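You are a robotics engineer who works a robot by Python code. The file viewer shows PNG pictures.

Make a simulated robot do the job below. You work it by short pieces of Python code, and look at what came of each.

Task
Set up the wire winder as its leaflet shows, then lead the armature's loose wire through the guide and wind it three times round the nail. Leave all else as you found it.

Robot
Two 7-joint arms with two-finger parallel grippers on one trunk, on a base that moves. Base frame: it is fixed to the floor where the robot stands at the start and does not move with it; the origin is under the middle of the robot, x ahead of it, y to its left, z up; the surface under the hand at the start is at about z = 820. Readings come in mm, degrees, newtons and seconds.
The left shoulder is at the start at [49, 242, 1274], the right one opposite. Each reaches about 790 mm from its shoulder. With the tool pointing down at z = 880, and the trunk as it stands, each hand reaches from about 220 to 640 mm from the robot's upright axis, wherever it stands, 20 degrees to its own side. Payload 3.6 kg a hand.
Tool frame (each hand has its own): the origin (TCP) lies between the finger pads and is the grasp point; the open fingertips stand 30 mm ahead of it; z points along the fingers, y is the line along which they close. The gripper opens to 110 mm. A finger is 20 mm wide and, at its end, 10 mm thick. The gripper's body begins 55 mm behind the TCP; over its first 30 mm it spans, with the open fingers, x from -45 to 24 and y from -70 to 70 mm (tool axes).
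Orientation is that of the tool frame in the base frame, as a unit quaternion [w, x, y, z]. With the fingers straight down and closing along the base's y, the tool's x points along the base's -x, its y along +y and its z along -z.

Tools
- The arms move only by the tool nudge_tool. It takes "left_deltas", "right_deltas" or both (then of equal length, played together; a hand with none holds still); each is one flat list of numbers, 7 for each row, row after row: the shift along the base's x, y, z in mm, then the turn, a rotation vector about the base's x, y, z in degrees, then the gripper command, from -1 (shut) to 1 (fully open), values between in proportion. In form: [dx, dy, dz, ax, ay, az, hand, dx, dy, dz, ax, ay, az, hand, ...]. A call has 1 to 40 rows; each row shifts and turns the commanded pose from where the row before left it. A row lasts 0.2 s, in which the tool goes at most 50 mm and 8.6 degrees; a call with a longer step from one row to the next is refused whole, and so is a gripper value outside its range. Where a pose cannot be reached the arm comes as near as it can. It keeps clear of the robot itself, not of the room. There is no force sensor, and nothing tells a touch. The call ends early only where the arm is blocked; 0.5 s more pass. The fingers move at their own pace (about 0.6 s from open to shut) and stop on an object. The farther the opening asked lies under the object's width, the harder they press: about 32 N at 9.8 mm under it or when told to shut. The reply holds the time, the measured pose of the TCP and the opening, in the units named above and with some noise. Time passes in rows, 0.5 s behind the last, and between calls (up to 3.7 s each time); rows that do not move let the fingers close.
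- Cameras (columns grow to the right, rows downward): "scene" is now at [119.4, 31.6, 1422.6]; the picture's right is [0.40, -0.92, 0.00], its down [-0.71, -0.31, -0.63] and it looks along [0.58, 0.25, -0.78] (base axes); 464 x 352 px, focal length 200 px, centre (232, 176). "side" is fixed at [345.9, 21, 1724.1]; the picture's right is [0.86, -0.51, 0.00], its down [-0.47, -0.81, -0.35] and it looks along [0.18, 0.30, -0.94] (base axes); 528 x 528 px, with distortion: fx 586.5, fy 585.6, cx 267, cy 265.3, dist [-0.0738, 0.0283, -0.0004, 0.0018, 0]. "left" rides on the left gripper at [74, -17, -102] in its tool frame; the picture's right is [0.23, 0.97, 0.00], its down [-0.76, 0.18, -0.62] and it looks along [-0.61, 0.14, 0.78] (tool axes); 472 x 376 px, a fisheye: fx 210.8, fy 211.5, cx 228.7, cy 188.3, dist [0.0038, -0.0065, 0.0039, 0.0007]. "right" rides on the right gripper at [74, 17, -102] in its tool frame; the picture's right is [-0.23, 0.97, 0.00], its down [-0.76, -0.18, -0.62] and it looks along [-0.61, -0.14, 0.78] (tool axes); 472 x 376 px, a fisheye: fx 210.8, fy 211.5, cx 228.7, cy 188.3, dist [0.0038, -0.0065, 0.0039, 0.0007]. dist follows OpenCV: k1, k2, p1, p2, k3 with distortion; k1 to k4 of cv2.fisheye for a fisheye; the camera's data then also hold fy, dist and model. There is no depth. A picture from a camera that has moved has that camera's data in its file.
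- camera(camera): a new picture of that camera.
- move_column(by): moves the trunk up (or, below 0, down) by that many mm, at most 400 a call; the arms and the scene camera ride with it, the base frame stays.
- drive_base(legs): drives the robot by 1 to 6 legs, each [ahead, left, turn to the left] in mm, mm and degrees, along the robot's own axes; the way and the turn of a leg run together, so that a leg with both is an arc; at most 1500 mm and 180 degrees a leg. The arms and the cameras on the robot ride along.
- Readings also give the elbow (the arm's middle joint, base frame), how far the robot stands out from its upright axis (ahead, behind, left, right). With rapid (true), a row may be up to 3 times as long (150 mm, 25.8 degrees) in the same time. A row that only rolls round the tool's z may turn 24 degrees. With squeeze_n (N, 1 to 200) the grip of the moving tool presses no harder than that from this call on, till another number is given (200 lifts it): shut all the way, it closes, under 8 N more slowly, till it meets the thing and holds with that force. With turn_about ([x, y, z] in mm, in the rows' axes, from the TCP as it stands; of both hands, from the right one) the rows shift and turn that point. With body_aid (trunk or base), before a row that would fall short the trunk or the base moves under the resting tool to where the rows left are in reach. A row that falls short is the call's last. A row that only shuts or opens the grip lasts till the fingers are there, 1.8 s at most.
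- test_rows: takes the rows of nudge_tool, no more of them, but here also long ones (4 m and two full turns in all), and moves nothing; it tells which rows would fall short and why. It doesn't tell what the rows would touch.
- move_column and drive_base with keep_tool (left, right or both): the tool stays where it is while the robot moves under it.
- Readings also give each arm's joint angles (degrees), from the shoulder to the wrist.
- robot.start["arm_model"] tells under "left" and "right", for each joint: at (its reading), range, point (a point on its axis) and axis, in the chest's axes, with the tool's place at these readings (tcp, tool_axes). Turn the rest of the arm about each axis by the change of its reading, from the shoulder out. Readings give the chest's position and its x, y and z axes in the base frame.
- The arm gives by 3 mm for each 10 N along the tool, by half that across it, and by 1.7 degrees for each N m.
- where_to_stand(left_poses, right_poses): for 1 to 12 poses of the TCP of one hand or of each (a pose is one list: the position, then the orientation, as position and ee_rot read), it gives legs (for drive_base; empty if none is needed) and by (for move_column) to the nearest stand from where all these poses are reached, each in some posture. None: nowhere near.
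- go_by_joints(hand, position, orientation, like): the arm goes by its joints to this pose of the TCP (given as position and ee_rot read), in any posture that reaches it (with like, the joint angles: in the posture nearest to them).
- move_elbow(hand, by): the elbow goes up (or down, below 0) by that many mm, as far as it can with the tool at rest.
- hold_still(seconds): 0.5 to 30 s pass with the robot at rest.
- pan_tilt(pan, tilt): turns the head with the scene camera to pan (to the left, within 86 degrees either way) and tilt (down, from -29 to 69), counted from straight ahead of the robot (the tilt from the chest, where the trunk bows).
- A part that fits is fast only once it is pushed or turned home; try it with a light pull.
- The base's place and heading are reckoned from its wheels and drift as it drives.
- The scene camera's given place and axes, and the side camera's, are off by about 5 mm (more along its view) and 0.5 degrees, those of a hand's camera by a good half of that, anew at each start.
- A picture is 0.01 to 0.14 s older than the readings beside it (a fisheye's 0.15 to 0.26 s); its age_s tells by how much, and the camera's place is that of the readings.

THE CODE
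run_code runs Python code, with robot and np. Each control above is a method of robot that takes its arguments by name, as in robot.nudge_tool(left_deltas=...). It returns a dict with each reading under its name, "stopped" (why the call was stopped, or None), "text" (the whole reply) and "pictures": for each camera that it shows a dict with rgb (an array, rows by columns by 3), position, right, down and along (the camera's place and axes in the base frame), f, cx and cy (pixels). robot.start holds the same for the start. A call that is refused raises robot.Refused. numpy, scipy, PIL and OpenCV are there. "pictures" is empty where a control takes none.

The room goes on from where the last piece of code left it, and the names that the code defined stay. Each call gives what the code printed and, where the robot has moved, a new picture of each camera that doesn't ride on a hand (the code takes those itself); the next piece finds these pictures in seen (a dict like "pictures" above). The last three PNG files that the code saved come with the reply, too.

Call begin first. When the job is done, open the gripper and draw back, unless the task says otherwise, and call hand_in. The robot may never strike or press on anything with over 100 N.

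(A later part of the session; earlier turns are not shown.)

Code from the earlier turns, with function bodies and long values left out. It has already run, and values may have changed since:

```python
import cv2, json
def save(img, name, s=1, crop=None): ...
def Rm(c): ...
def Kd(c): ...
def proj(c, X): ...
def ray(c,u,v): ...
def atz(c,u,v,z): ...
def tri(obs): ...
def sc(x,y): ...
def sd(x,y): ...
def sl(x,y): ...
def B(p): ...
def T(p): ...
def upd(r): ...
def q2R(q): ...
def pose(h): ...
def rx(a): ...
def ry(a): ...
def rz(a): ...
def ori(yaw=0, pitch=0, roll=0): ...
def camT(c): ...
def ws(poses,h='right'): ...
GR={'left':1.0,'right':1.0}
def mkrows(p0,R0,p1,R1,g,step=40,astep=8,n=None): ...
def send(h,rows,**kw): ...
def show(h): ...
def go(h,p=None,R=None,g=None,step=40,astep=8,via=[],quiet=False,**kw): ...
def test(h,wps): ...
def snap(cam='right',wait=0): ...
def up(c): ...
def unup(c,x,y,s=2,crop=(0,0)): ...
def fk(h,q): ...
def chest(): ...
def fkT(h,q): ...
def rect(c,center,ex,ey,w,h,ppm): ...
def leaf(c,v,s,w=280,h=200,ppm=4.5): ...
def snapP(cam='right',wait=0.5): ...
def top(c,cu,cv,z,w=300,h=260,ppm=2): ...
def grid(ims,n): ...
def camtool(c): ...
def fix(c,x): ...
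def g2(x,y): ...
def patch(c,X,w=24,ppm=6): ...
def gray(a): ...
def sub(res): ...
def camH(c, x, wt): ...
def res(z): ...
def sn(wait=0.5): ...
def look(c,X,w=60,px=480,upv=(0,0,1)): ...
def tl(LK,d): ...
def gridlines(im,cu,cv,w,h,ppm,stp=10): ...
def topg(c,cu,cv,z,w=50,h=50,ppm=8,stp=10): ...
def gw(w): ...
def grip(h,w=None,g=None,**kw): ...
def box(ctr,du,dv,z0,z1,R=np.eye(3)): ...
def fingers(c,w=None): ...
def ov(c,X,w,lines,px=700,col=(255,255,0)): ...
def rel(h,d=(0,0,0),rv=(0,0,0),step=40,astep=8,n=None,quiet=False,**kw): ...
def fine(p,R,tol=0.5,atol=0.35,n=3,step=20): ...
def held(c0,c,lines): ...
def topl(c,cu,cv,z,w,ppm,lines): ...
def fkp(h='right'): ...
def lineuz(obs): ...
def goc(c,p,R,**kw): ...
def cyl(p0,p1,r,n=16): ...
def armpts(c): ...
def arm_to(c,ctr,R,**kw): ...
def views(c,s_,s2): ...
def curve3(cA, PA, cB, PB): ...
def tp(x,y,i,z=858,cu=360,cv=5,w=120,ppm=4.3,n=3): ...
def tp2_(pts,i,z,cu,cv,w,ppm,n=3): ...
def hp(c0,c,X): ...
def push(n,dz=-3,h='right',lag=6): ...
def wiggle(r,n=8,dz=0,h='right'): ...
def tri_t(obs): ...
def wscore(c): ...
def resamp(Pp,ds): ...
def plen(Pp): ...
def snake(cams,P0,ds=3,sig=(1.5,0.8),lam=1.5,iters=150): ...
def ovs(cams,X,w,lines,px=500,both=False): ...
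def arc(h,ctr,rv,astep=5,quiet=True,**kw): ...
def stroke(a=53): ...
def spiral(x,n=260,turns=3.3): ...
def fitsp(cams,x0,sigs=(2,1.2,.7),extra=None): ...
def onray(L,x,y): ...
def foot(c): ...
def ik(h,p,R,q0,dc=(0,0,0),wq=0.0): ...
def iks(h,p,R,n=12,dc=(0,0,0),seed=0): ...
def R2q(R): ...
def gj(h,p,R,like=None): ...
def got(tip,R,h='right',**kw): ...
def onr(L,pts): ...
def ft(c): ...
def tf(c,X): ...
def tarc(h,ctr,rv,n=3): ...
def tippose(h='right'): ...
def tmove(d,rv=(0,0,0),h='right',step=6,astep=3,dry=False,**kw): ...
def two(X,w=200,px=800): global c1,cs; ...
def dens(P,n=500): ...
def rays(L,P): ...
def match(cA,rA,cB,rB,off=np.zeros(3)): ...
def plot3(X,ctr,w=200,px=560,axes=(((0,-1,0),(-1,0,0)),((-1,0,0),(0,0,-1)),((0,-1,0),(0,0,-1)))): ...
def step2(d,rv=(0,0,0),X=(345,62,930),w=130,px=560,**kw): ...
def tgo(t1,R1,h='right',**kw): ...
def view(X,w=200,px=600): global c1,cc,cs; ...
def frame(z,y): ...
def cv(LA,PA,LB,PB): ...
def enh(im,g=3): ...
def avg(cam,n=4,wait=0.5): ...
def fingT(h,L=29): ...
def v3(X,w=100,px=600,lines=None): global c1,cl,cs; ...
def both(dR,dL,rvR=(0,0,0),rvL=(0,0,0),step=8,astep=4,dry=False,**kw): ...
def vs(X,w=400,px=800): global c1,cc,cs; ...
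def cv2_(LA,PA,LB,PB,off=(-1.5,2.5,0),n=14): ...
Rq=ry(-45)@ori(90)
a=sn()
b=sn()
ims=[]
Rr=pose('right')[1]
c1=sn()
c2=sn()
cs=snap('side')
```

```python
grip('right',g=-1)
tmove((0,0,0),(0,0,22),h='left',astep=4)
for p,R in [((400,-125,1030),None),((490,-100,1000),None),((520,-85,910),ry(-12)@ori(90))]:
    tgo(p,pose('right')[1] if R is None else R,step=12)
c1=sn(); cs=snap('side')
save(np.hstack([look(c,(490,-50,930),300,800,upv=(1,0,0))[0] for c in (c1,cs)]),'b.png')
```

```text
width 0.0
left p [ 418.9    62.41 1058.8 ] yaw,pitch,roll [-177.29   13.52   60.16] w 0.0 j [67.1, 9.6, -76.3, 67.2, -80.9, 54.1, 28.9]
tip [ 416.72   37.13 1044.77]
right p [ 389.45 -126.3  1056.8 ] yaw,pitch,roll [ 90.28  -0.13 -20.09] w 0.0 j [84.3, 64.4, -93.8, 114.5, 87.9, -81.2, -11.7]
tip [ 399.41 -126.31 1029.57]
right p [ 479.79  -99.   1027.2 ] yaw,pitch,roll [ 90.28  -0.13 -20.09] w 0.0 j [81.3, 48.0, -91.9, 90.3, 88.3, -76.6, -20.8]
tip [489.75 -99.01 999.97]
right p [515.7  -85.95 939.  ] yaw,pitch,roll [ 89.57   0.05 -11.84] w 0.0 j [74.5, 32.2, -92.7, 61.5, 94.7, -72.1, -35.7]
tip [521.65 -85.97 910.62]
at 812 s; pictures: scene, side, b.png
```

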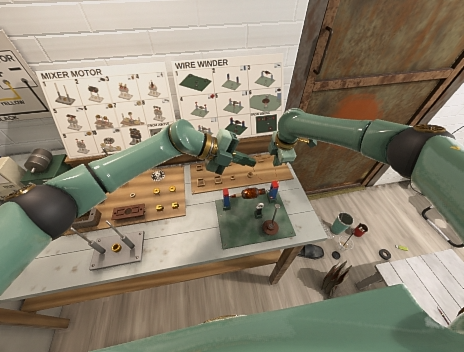

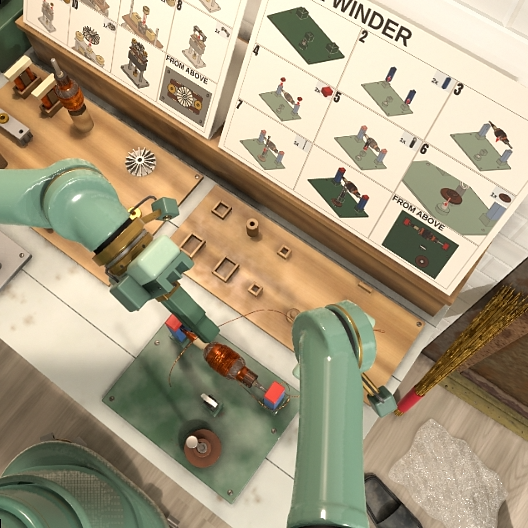

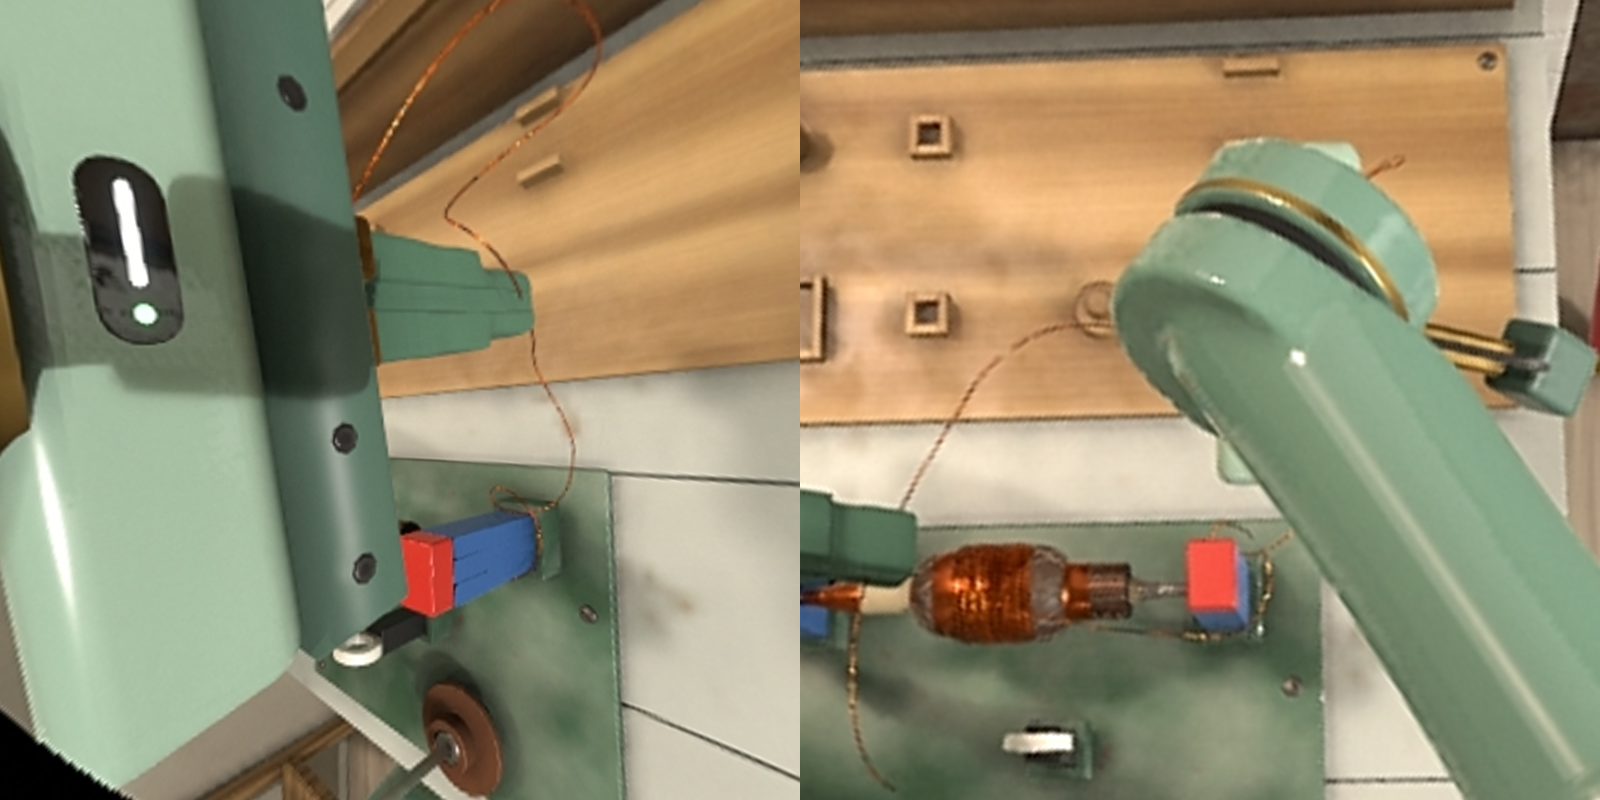

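```python
ims=[]
for p,R in [((470,-130,930),ry(-25)@ori(90)),((380,-140,980),ry(-40)@ori(90)),((390,-110,1080),ry(-40)@ori(90))]:
    tgo(p,R,step=12); c1=sn(); cs=snap('side')
    ims.append(np.vstack([look(c,(410,-40,930),240,600,upv=(1,0,0))[0] for c in (c1,cs)]))
save(np.hstack(ims),'b.png')
```

```text
right p [ 455.77 -128.37  956.2 ] yaw,pitch,roll [ 90.11   0.14 -25.11] w 0.0 j [71.9, 52.9, -93.9, 92.7, 71.1, -62.0, -20.2]
tip [ 468.08 -128.28  929.94]
right p [ 360.94 -140.85 1001.8 ] yaw,pitch,roll [ 90.18  -0.13 -40.35] w 0.0 j [63.6, 73.0, -91.6, 124.7, 40.2, -63.0, 3.1]
tip [ 379.71 -140.84  979.7 ]
right p [ 369.13 -108.6  1102.4 ] yaw,pitch,roll [ 90.09   0.   -39.83] w 0.0 j [79.2, 71.7, -88.0, 132.5, 64.3, -79.9, 3.2]
tip [ 387.71 -108.57 1080.13]
at 823 s; pictures: scene, side, b.png
```

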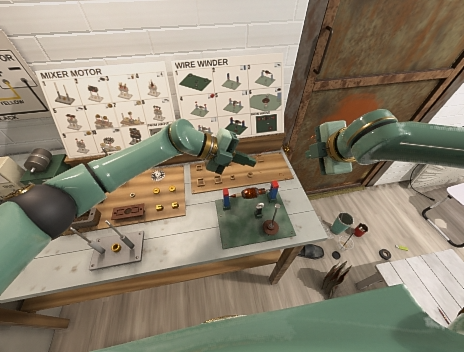

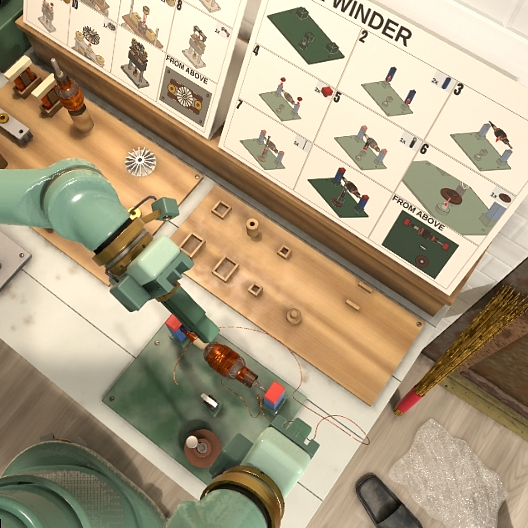

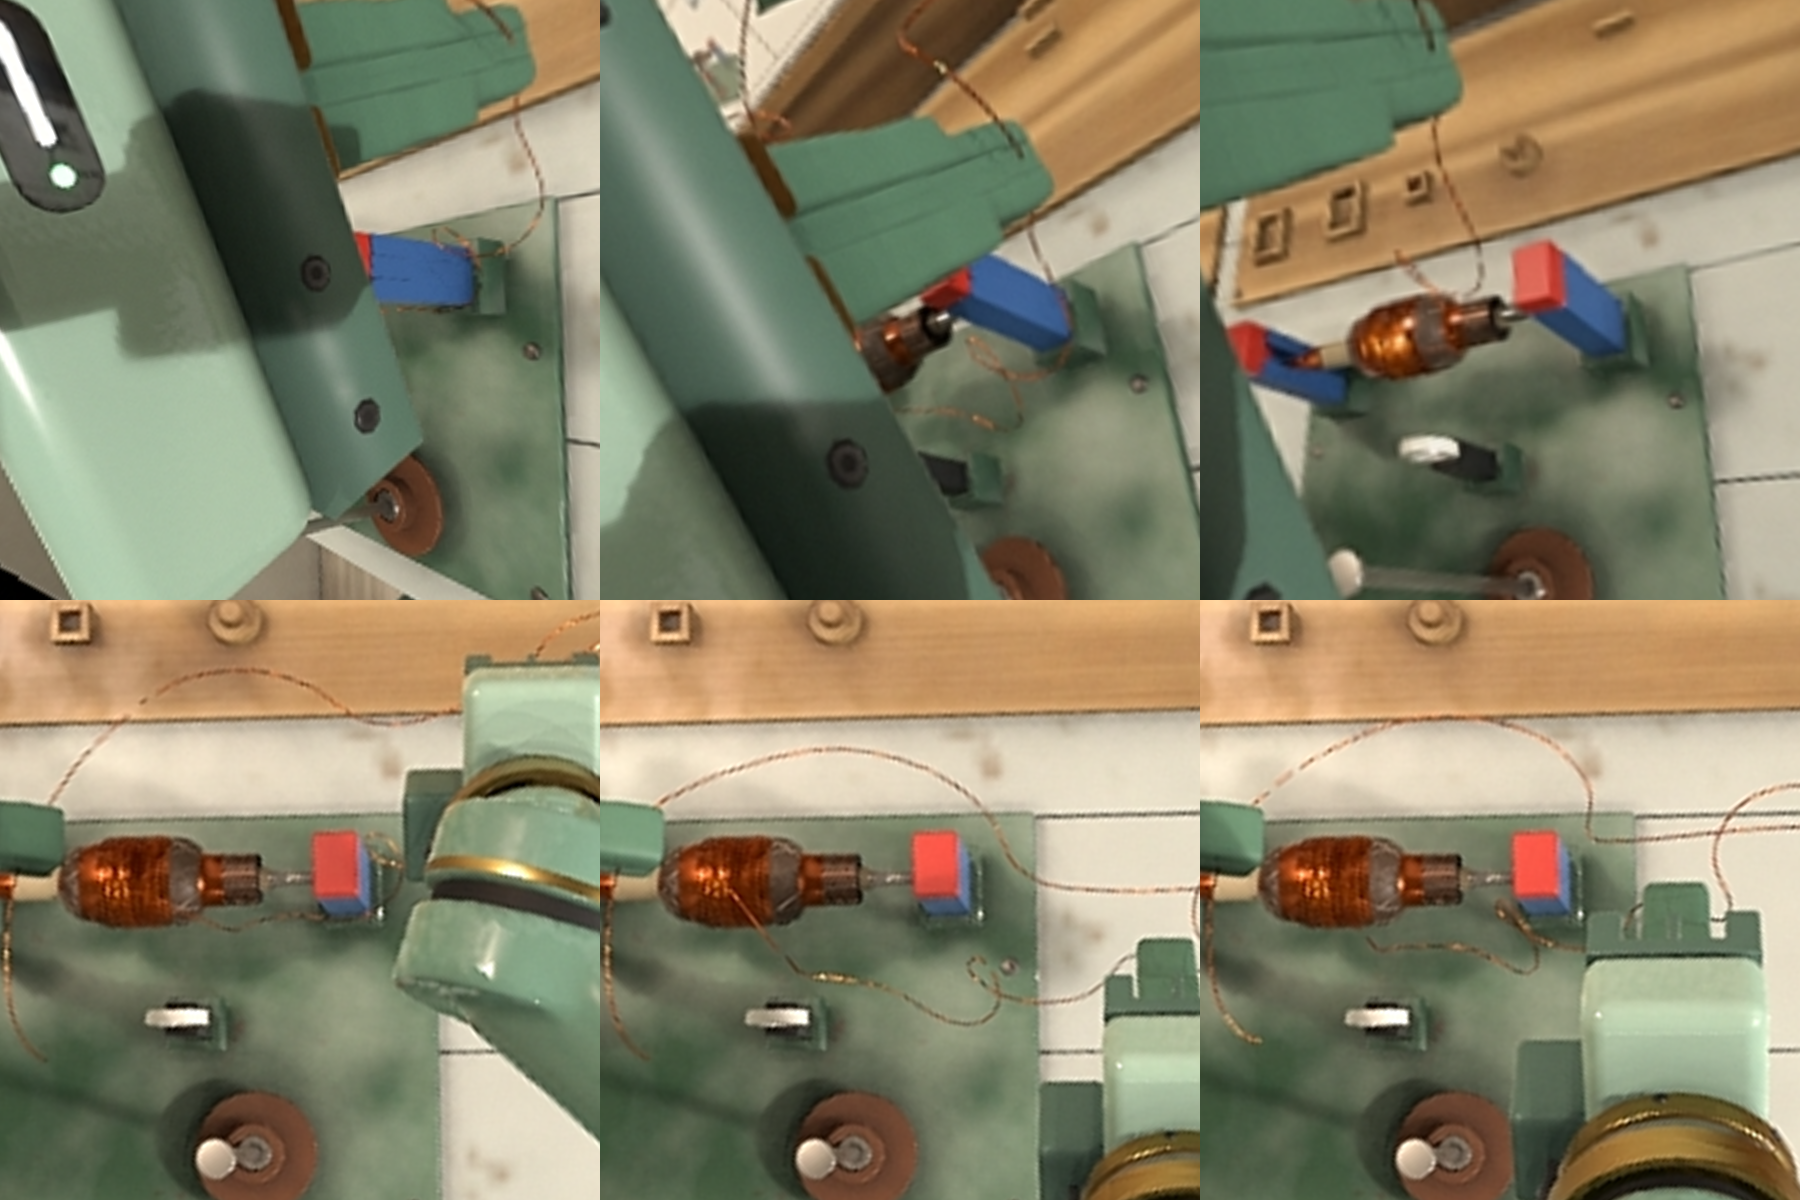

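```python
ims=[]
W_=[((450,-105,1105),ry(-40)@ori(90)),((530,-100,1060),ry(-35)@ori(90)),((575,-95,950),ry(-30)@ori(90))]
test('right',[(np.array(p)-29*R[:,2],R) for p,R in W_])
for p,R in W_:
    tgo(p,R,step=12); c1=sn(); cs=snap('side')
    ims.append(np.vstack([look(c,(460,-40,950),260,600,upv=(1,0,0))[0] for c in (c1,cs)]))
save(np.hstack(ims),'b.png')
```

```text
every row is in reach
right p [ 432.64 -104.49 1127.7 ] yaw,pitch,roll [ 89.58  -0.02 -39.98] w 0.0 j [82.9, 63.8, -85.0, 119.9, 71.3, -80.2, -3.4]
tip [ 451.27 -104.63 1105.48]
right p [ 513.68 -101.27 1083.  ] yaw,pitch,roll [ 90.09   0.22 -34.9 ] w 0.0 j [81.4, 50.7, -86.5, 95.2, 74.9, -72.1, -17.3]
tip [ 530.27 -101.15 1059.22]
right p [560.67 -95.39 975.6 ] yaw,pitch,roll [ 90.14  -0.38 -30.12] w 0.0 j [72.8, 36.1, -87.1, 67.6, 73.3, -59.7, -32.0]
tip [575.22 -95.52 950.52]
at 831 s; pictures: scene, side, b.png
```

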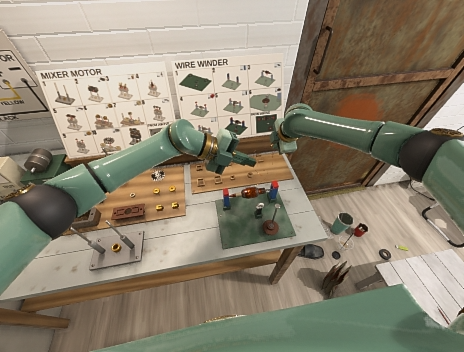

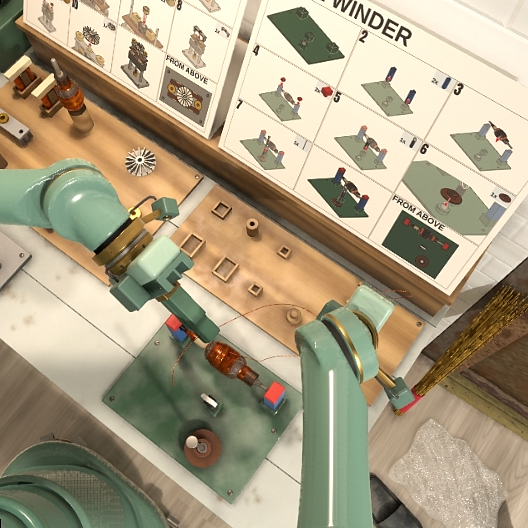

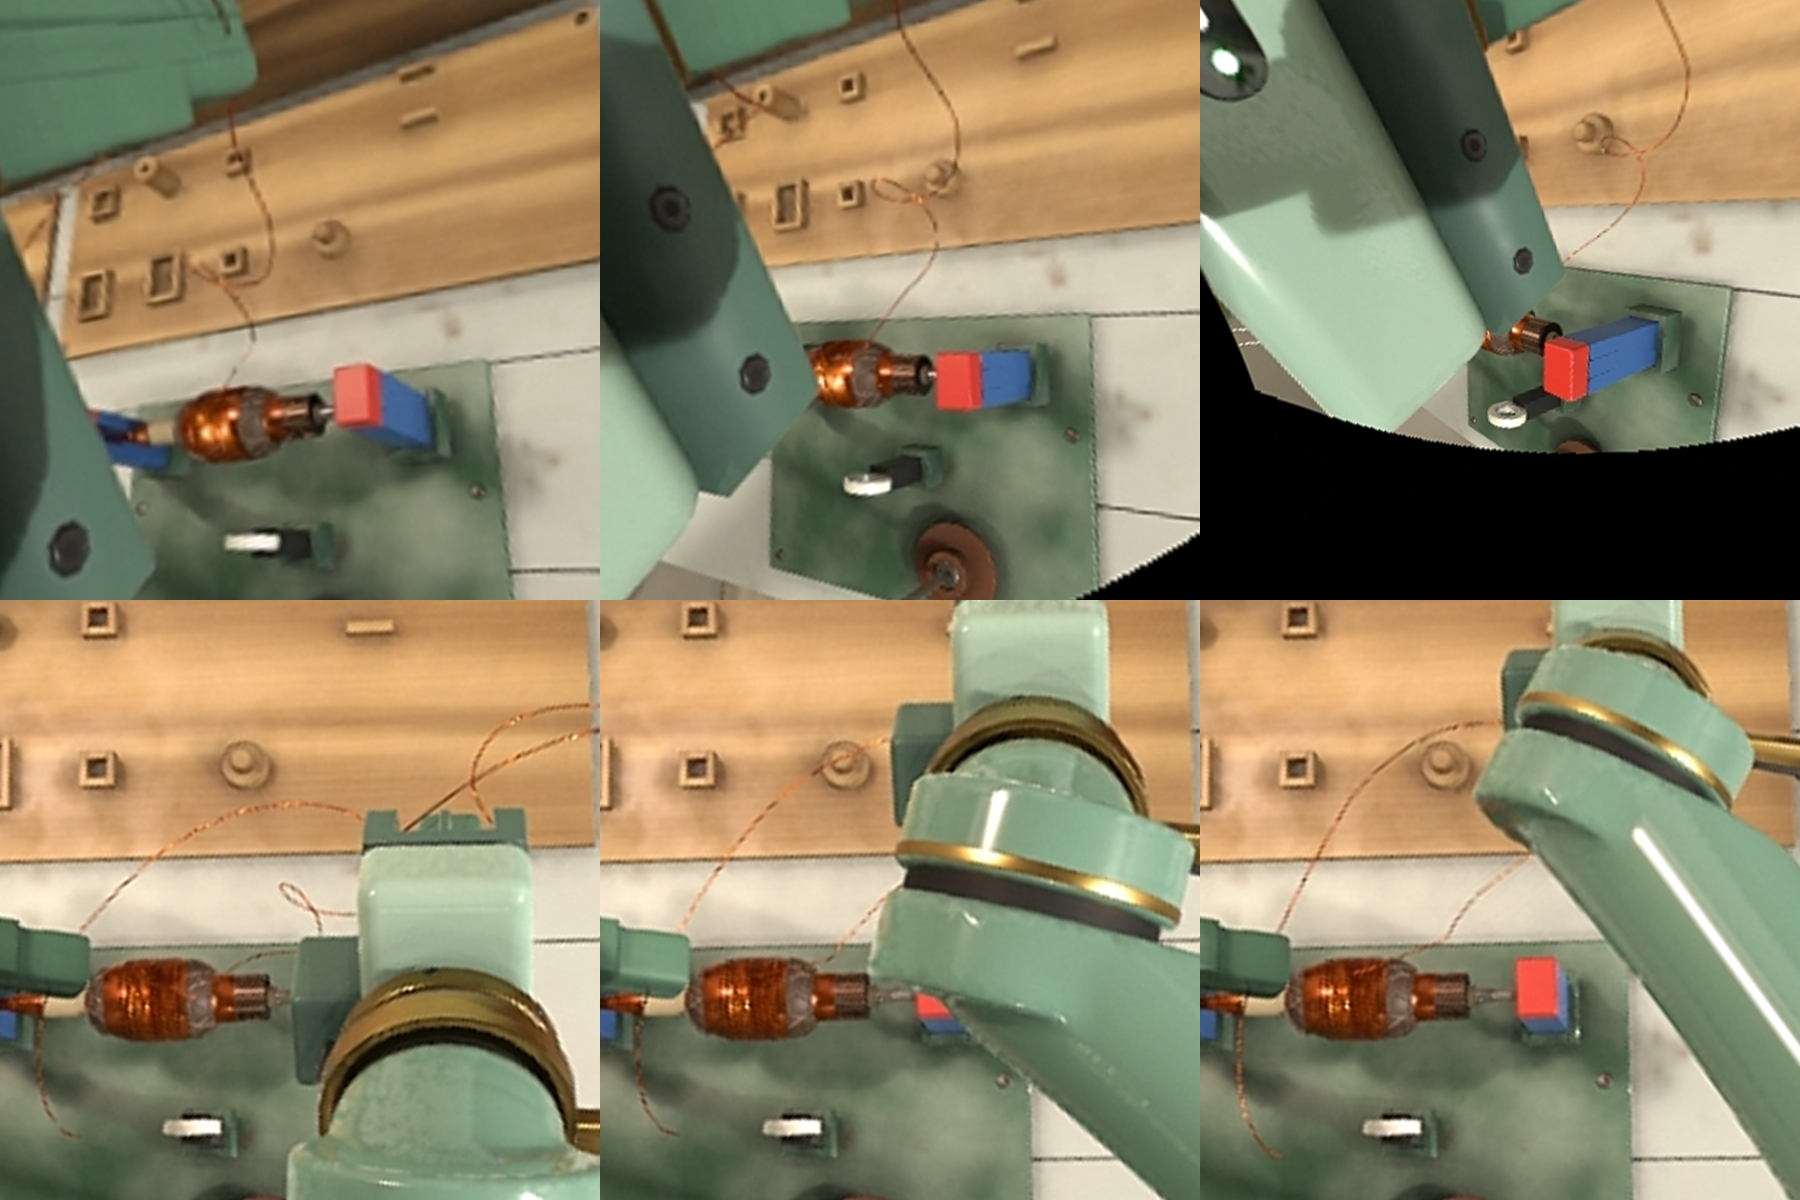

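```python
both((-15,0,-60),(5,0,-55),step=8)
a=sn()
grip('right',50); b=sn()
tmove((0,0,35),step=6); c1=sn(); cs=snap('side')
save(grid([a['rgb'],b['rgb'],c1['rgb'],cv2.resize(cs['rgb'][100:476,56:528],(472,376))],2),'b.png',1.8)
```

```text
right p [546.69 -93.28 914.9 ] yaw,pitch,roll [ 90.14  -0.38 -30.12] w 0.0 j [68.3, 34.4, -90.5, 64.3, 67.5, -51.6, -30.9]
left p [ 424.44   60.62 1003.6 ] yaw,pitch,roll [-177.44   13.52   60.01] w 0.0 j [62.1, 5.4, -75.5, 56.4, -78.4, 55.4, 17.0]
tips [561.24 -93.41 889.82] [422.18  35.37 989.51]
width 50.2
right p [546.12 -94.13 949.3 ] yaw,pitch,roll [ 90.14  -0.38 -30.12] w 50.2 j [71.1, 37.1, -89.5, 69.7, 70.0, -56.8, -29.1]
tip [560.67 -94.25 924.22]
at 837 s; pictures: scene, side, b.png
```

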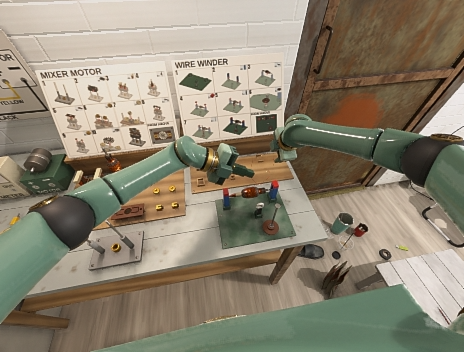

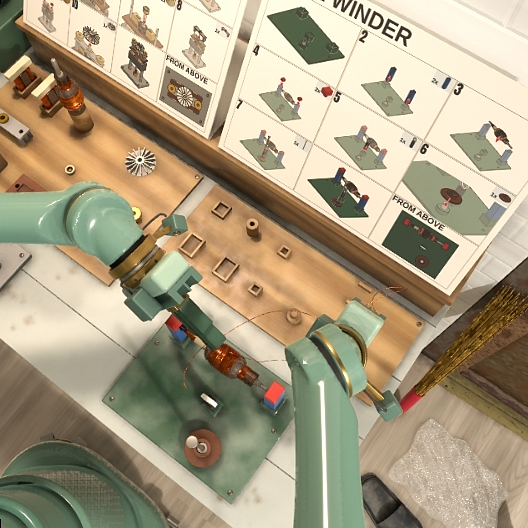

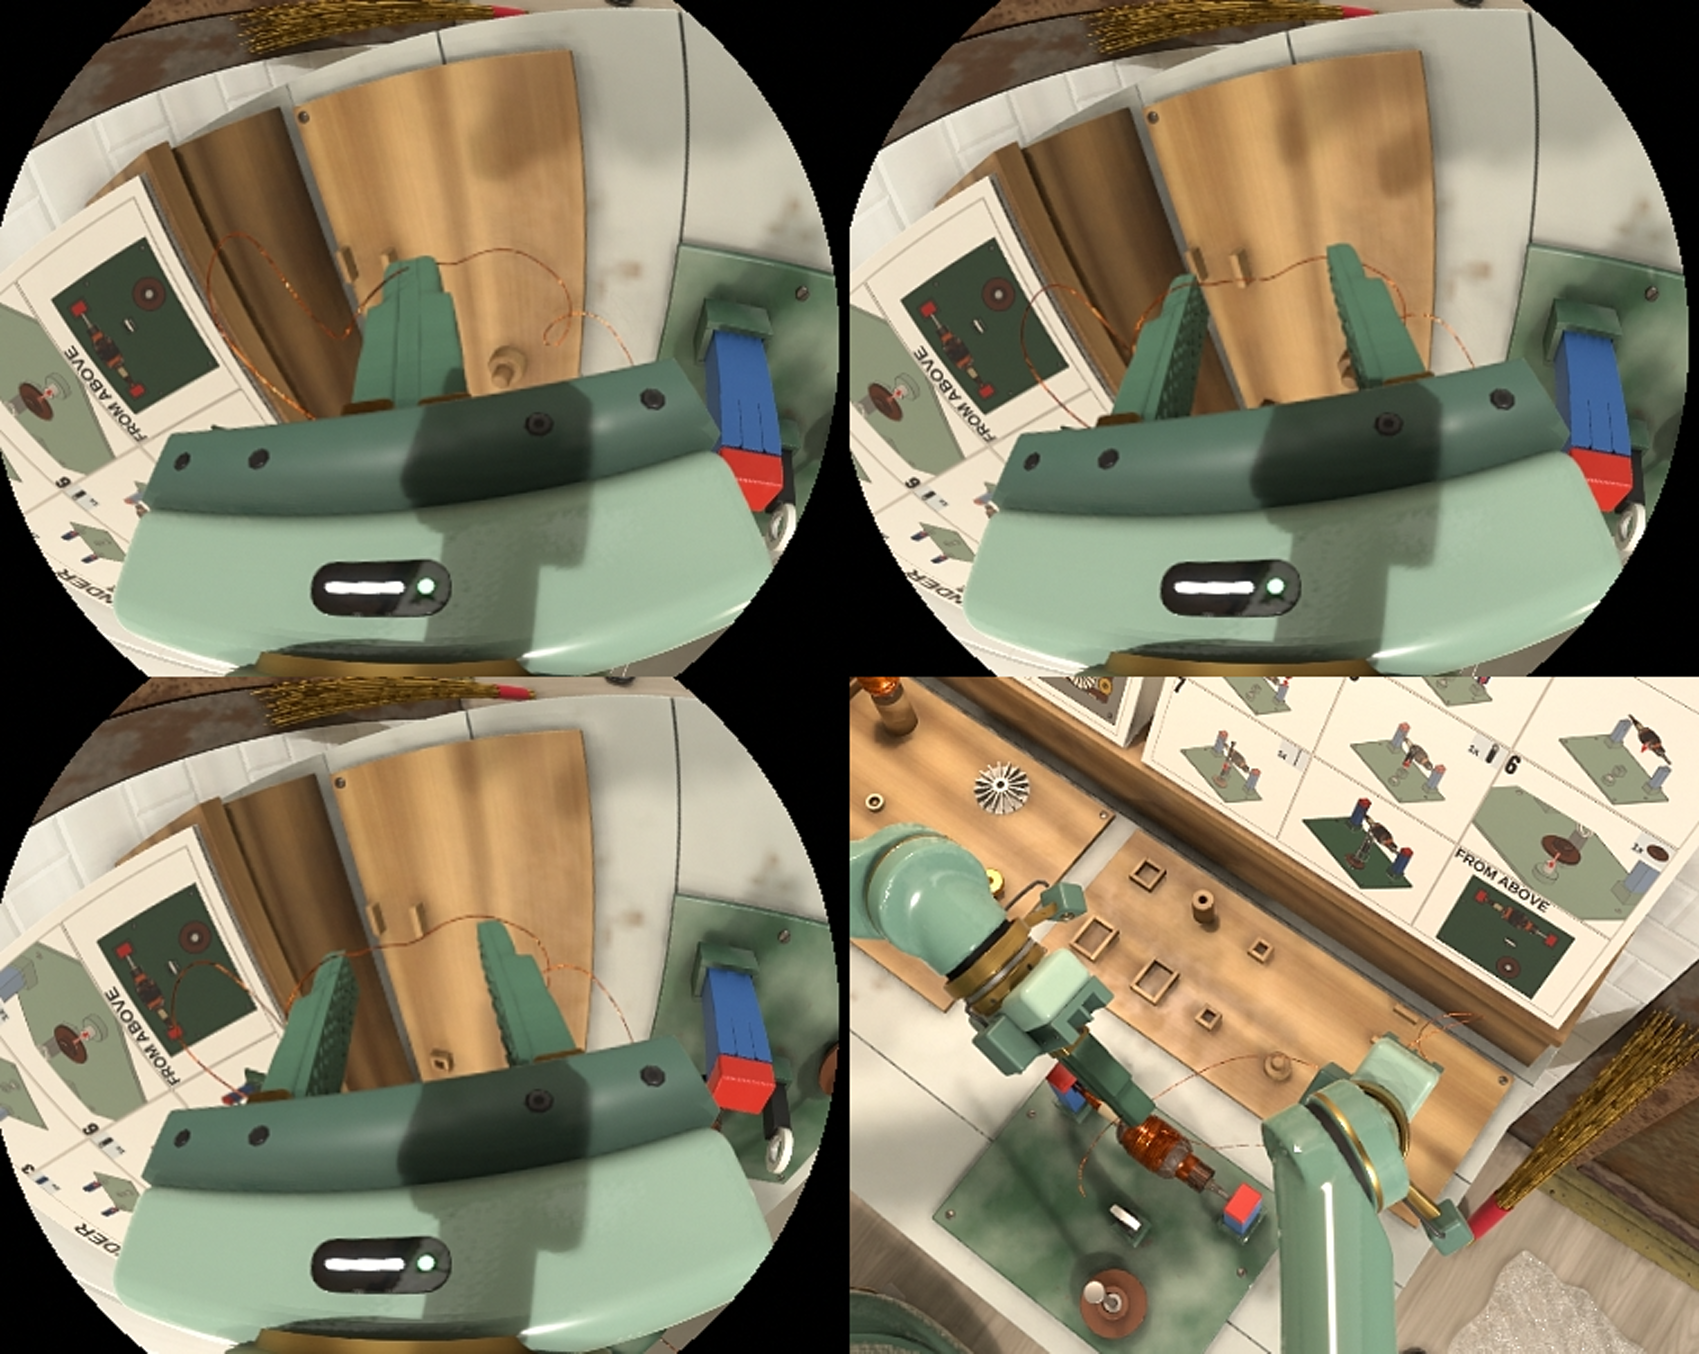

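```python
ims=[]
for d in ((-5,8,35),(-5,8,35)):
    tmove(d,step=6); c1=sn(); cs=snap('side'); ims+=[c1['rgb'],cv2.resize(cs['rgb'][100:476,56:528],(472,376))]
save(grid(ims,2),'b.png',1.8)
```

```text
right p [542.37 -86.79 985.3 ] yaw,pitch,roll [ 90.14  -0.38 -30.12] w 50.2 j [74.1, 39.4, -88.7, 76.1, 72.1, -62.9, -25.2]
tip [556.93 -86.92 960.22]
right p [ 537.95  -78.52 1019.5 ] yaw,pitch,roll [ 90.14  -0.38 -30.12] w 50.2 j [77.2, 40.9, -87.8, 81.2, 75.0, -68.7, -22.0]
tip [552.5  -78.64 994.42]
at 841 s; pictures: scene, side, b.png
```

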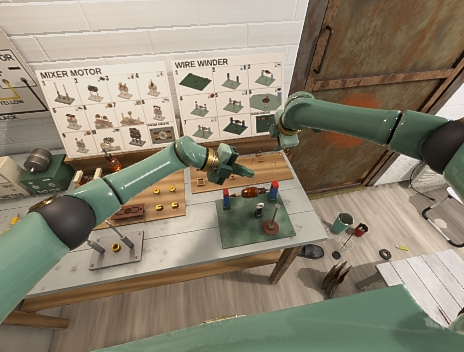

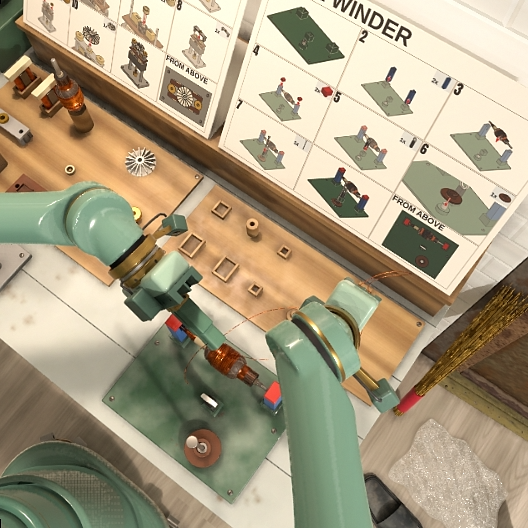

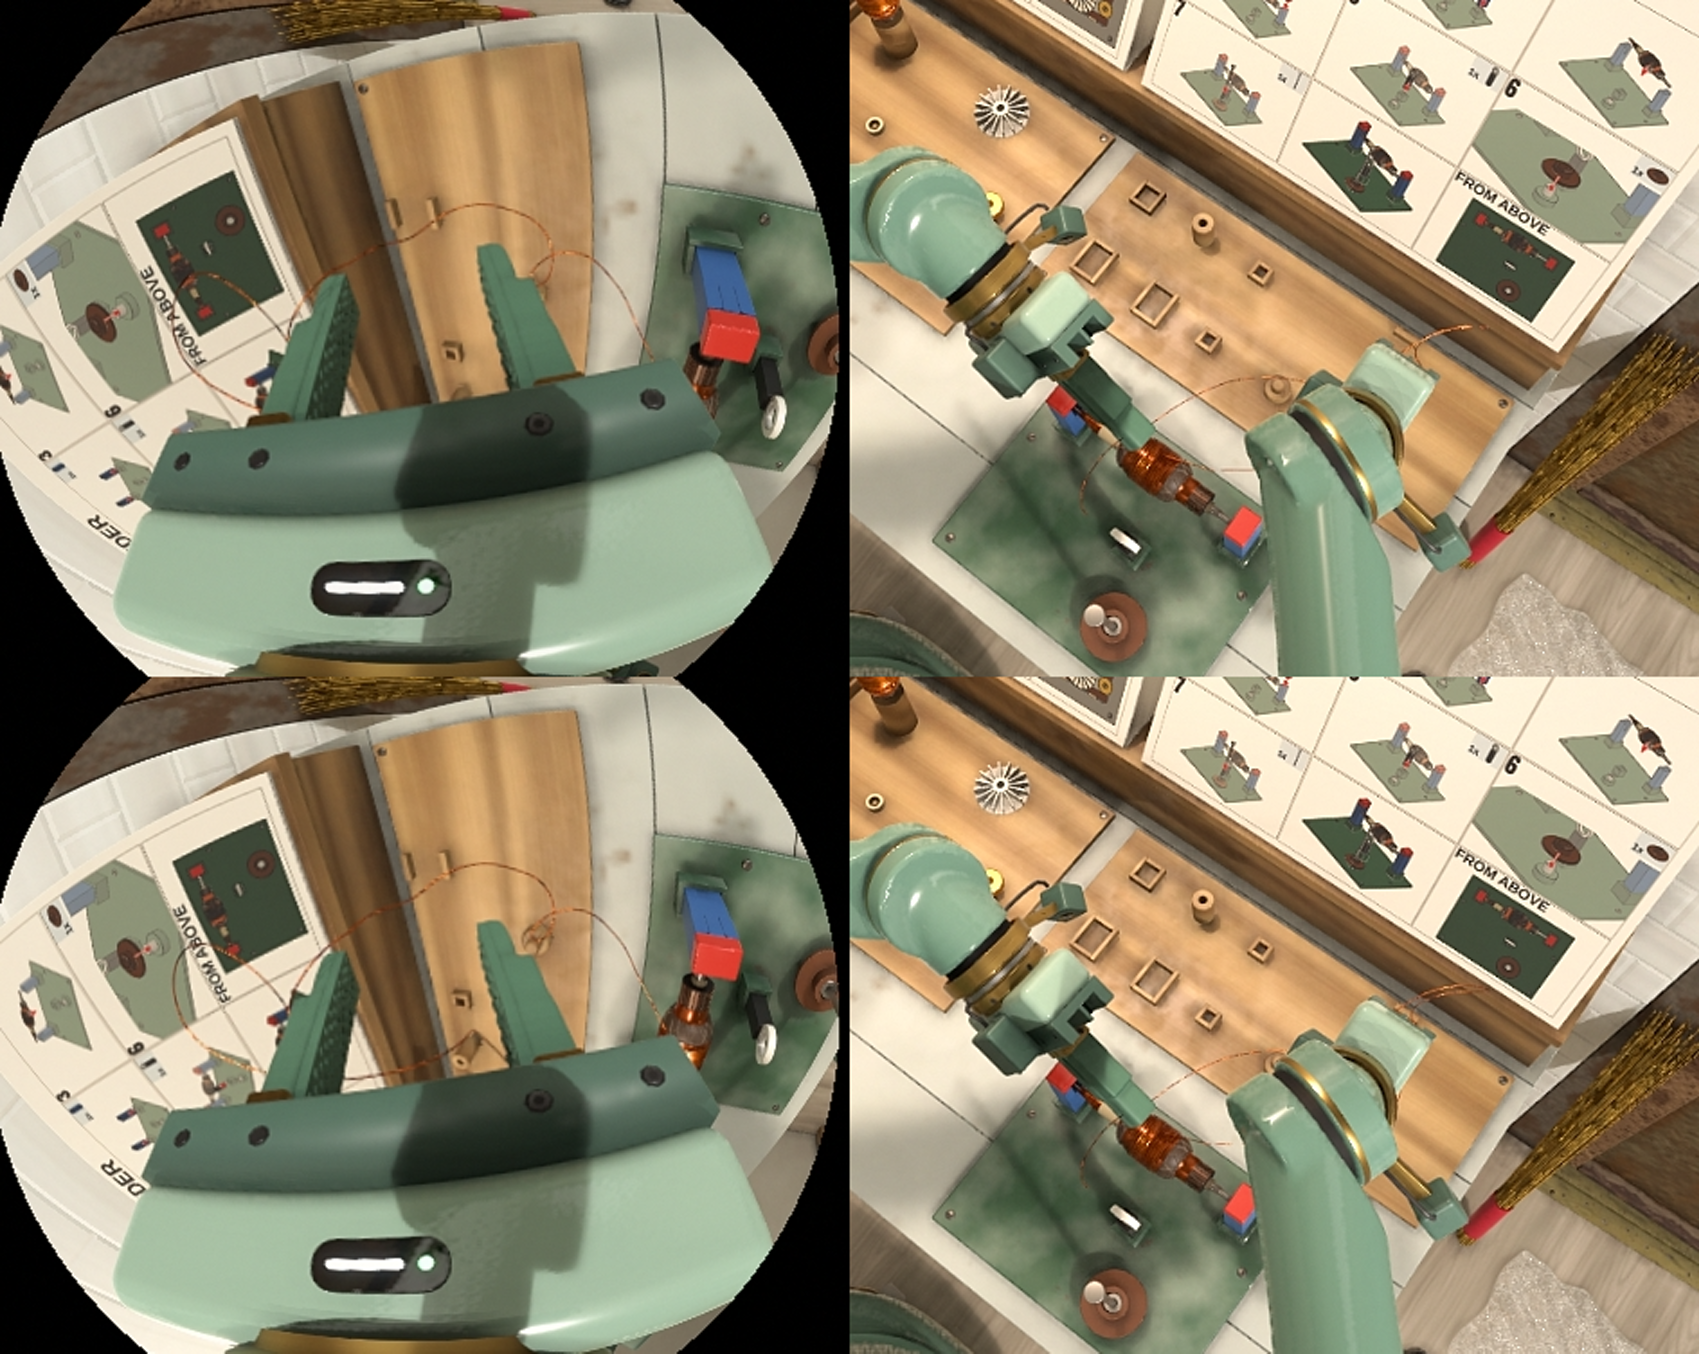

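```python
ims=[]
for d in ((-5,0,45),(-20,0,45)):
    tmove(d,step=8); c1=sn(); cs=snap('side'); ims+=[c1['rgb'],cv2.resize(cs['rgb'][100:476,56:528],(472,376))]
save(grid(ims,2),'b.png',1.8)
```

```text
right p [ 532.51  -78.28 1064.2 ] yaw,pitch,roll [ 90.18  -0.26 -30.31] w 50.2 j [81.3, 43.1, -86.4, 86.0, 79.9, -75.0, -20.0]
tip [ 547.14  -78.35 1039.16]
right p [ 511.58  -78.23 1110.3 ] yaw,pitch,roll [ 90.25  -0.34 -30.23] w 49.9 j [86.5, 46.8, -87.0, 93.6, 85.0, -81.0, -15.7]
tip [ 526.18  -78.32 1085.24]
at 845 s; pictures: scene, side, b.png
```

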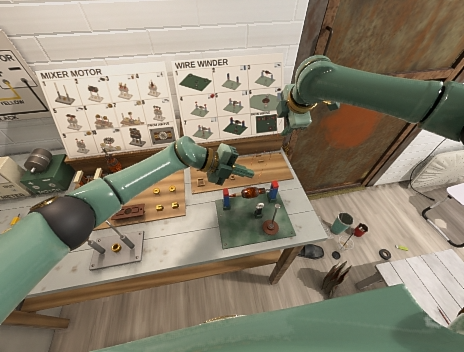

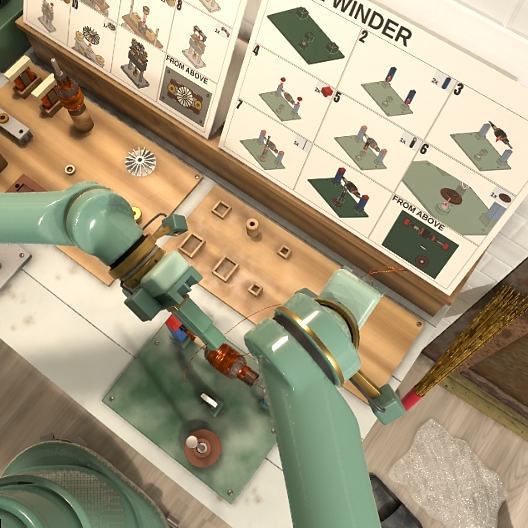

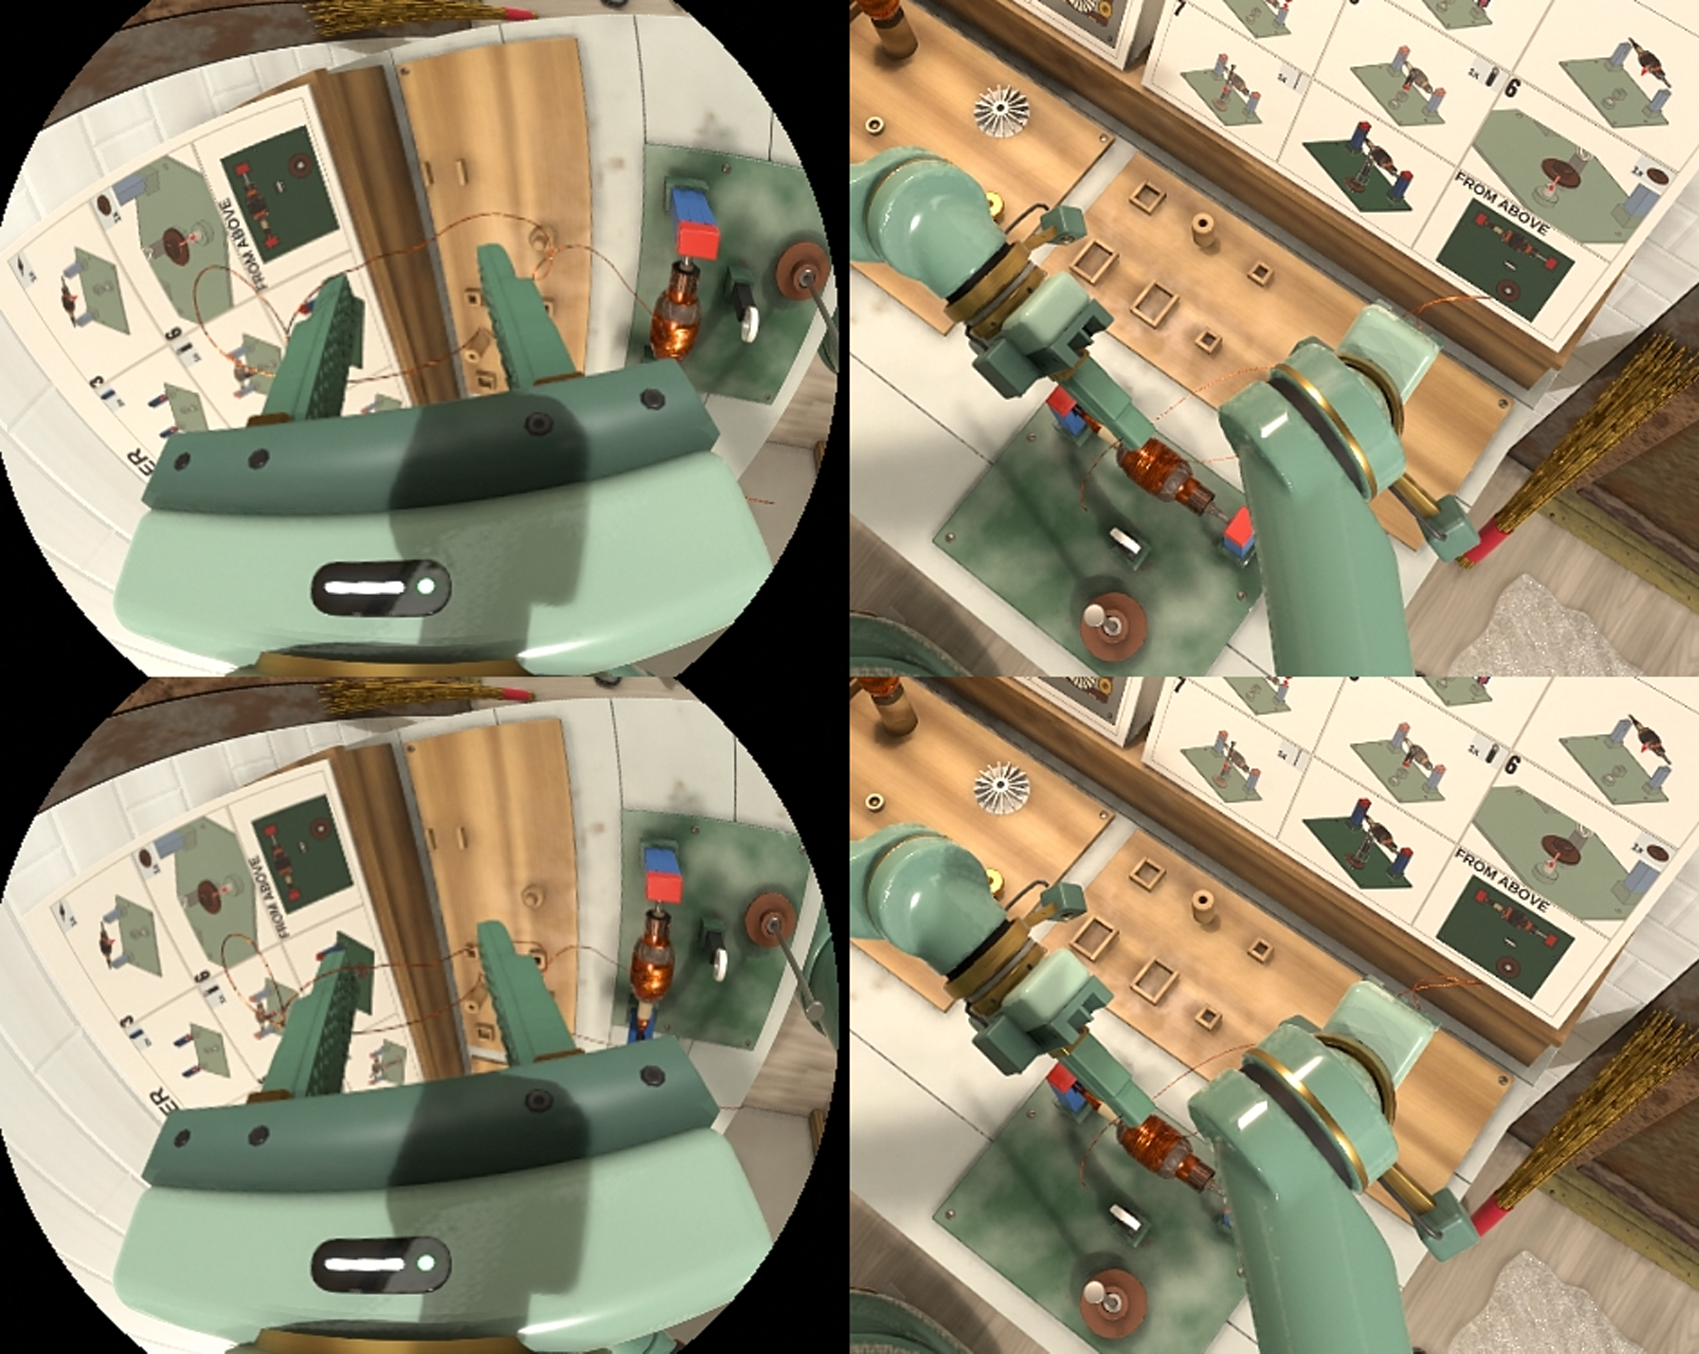

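```python
tgo((400,-110,1110),ry(-10)@ori(80),step=25,astep=7)
tgo((320,-70,1030),ori(20),step=25,astep=7)
c1=sn(); cs=snap('side')
save(c1,'c.png',2)
save(np.hstack([look(c,(385,30,945),170,800)[0] for c in (c1,cs)]),'b.png')
```

```text
right p [ 395.18 -109.39 1138.2 ] yaw,pitch,roll [80.16  2.18 -9.56] w 50.3 j [95.3, 58.4, -89.9, 107.7, 116.0, -102.1, 1.2]
tip [ 400.11 -109.15 1109.62]
right p [ 319.29  -71.37 1059.7 ] yaw,pitch,roll [19.77 -0.27 -0.39] w 50.3 j [94.5, 56.4, -103.5, 117.6, 113.0, -94.6, 70.4]
tip [ 319.23  -71.6  1030.7 ]
at 850 s; pictures: scene, side, c.png, b.png
```

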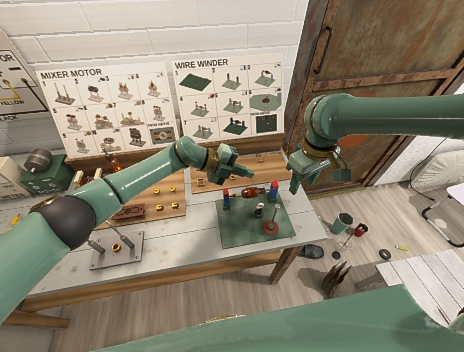

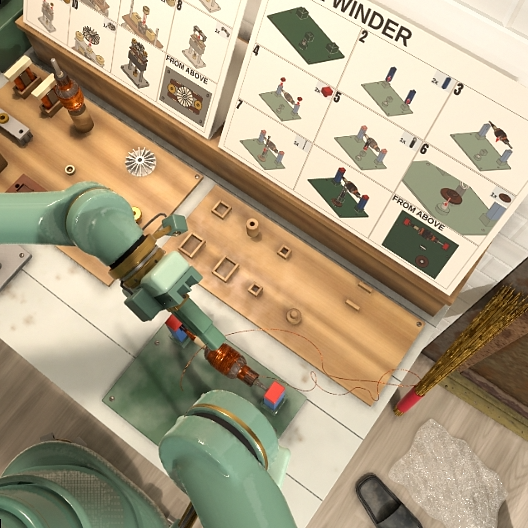

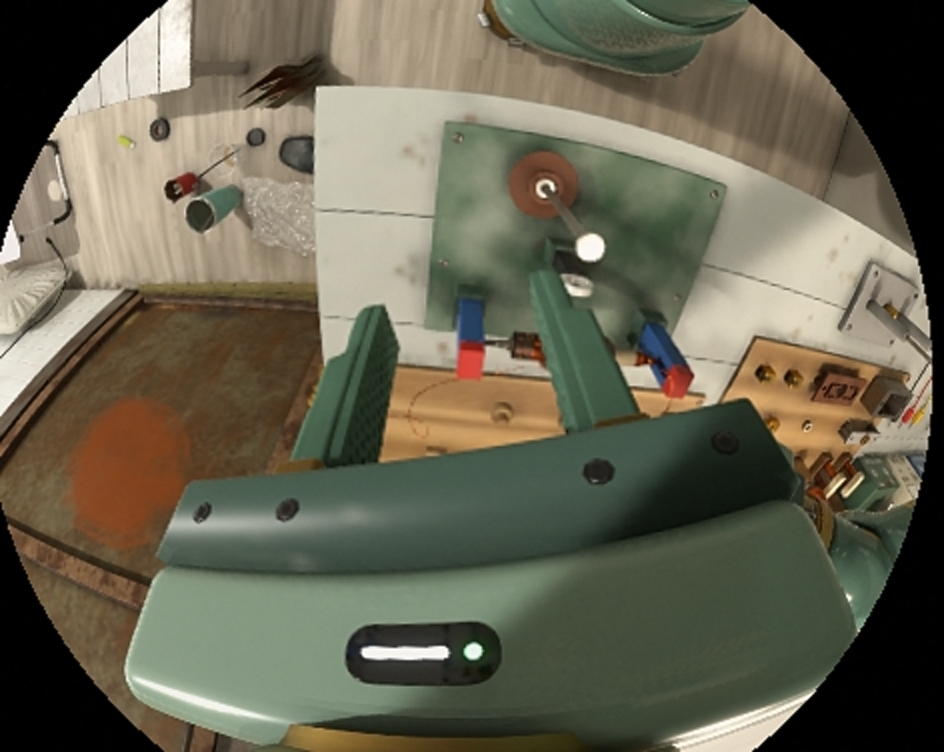

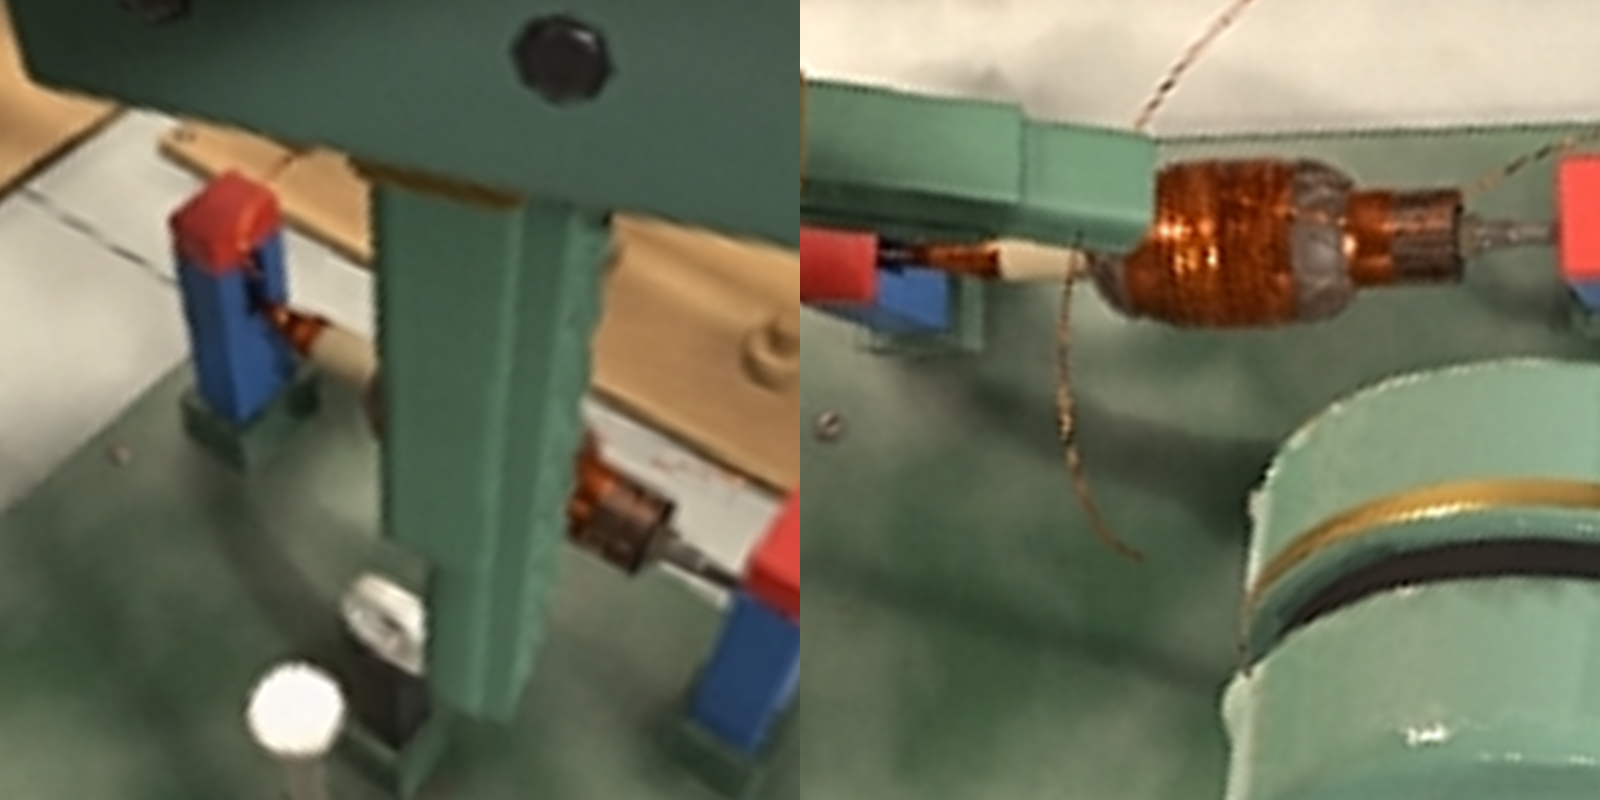

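```python
GR['right']=gw(14)
Ro=rz(-15)@ry(-45)@ori(180)
W_=[((290,-30,1050),ori(100)),((260,40,1020),rz(-15)@ry(-15)@ori(180)),((270,55,900),Ro),((285,52,860),Ro)]
test('right',[(np.array(p)-29*R[:,2],R) for p,R in W_])
```

```text
every row is in reach
at 850 s; pictures: scene, side
```

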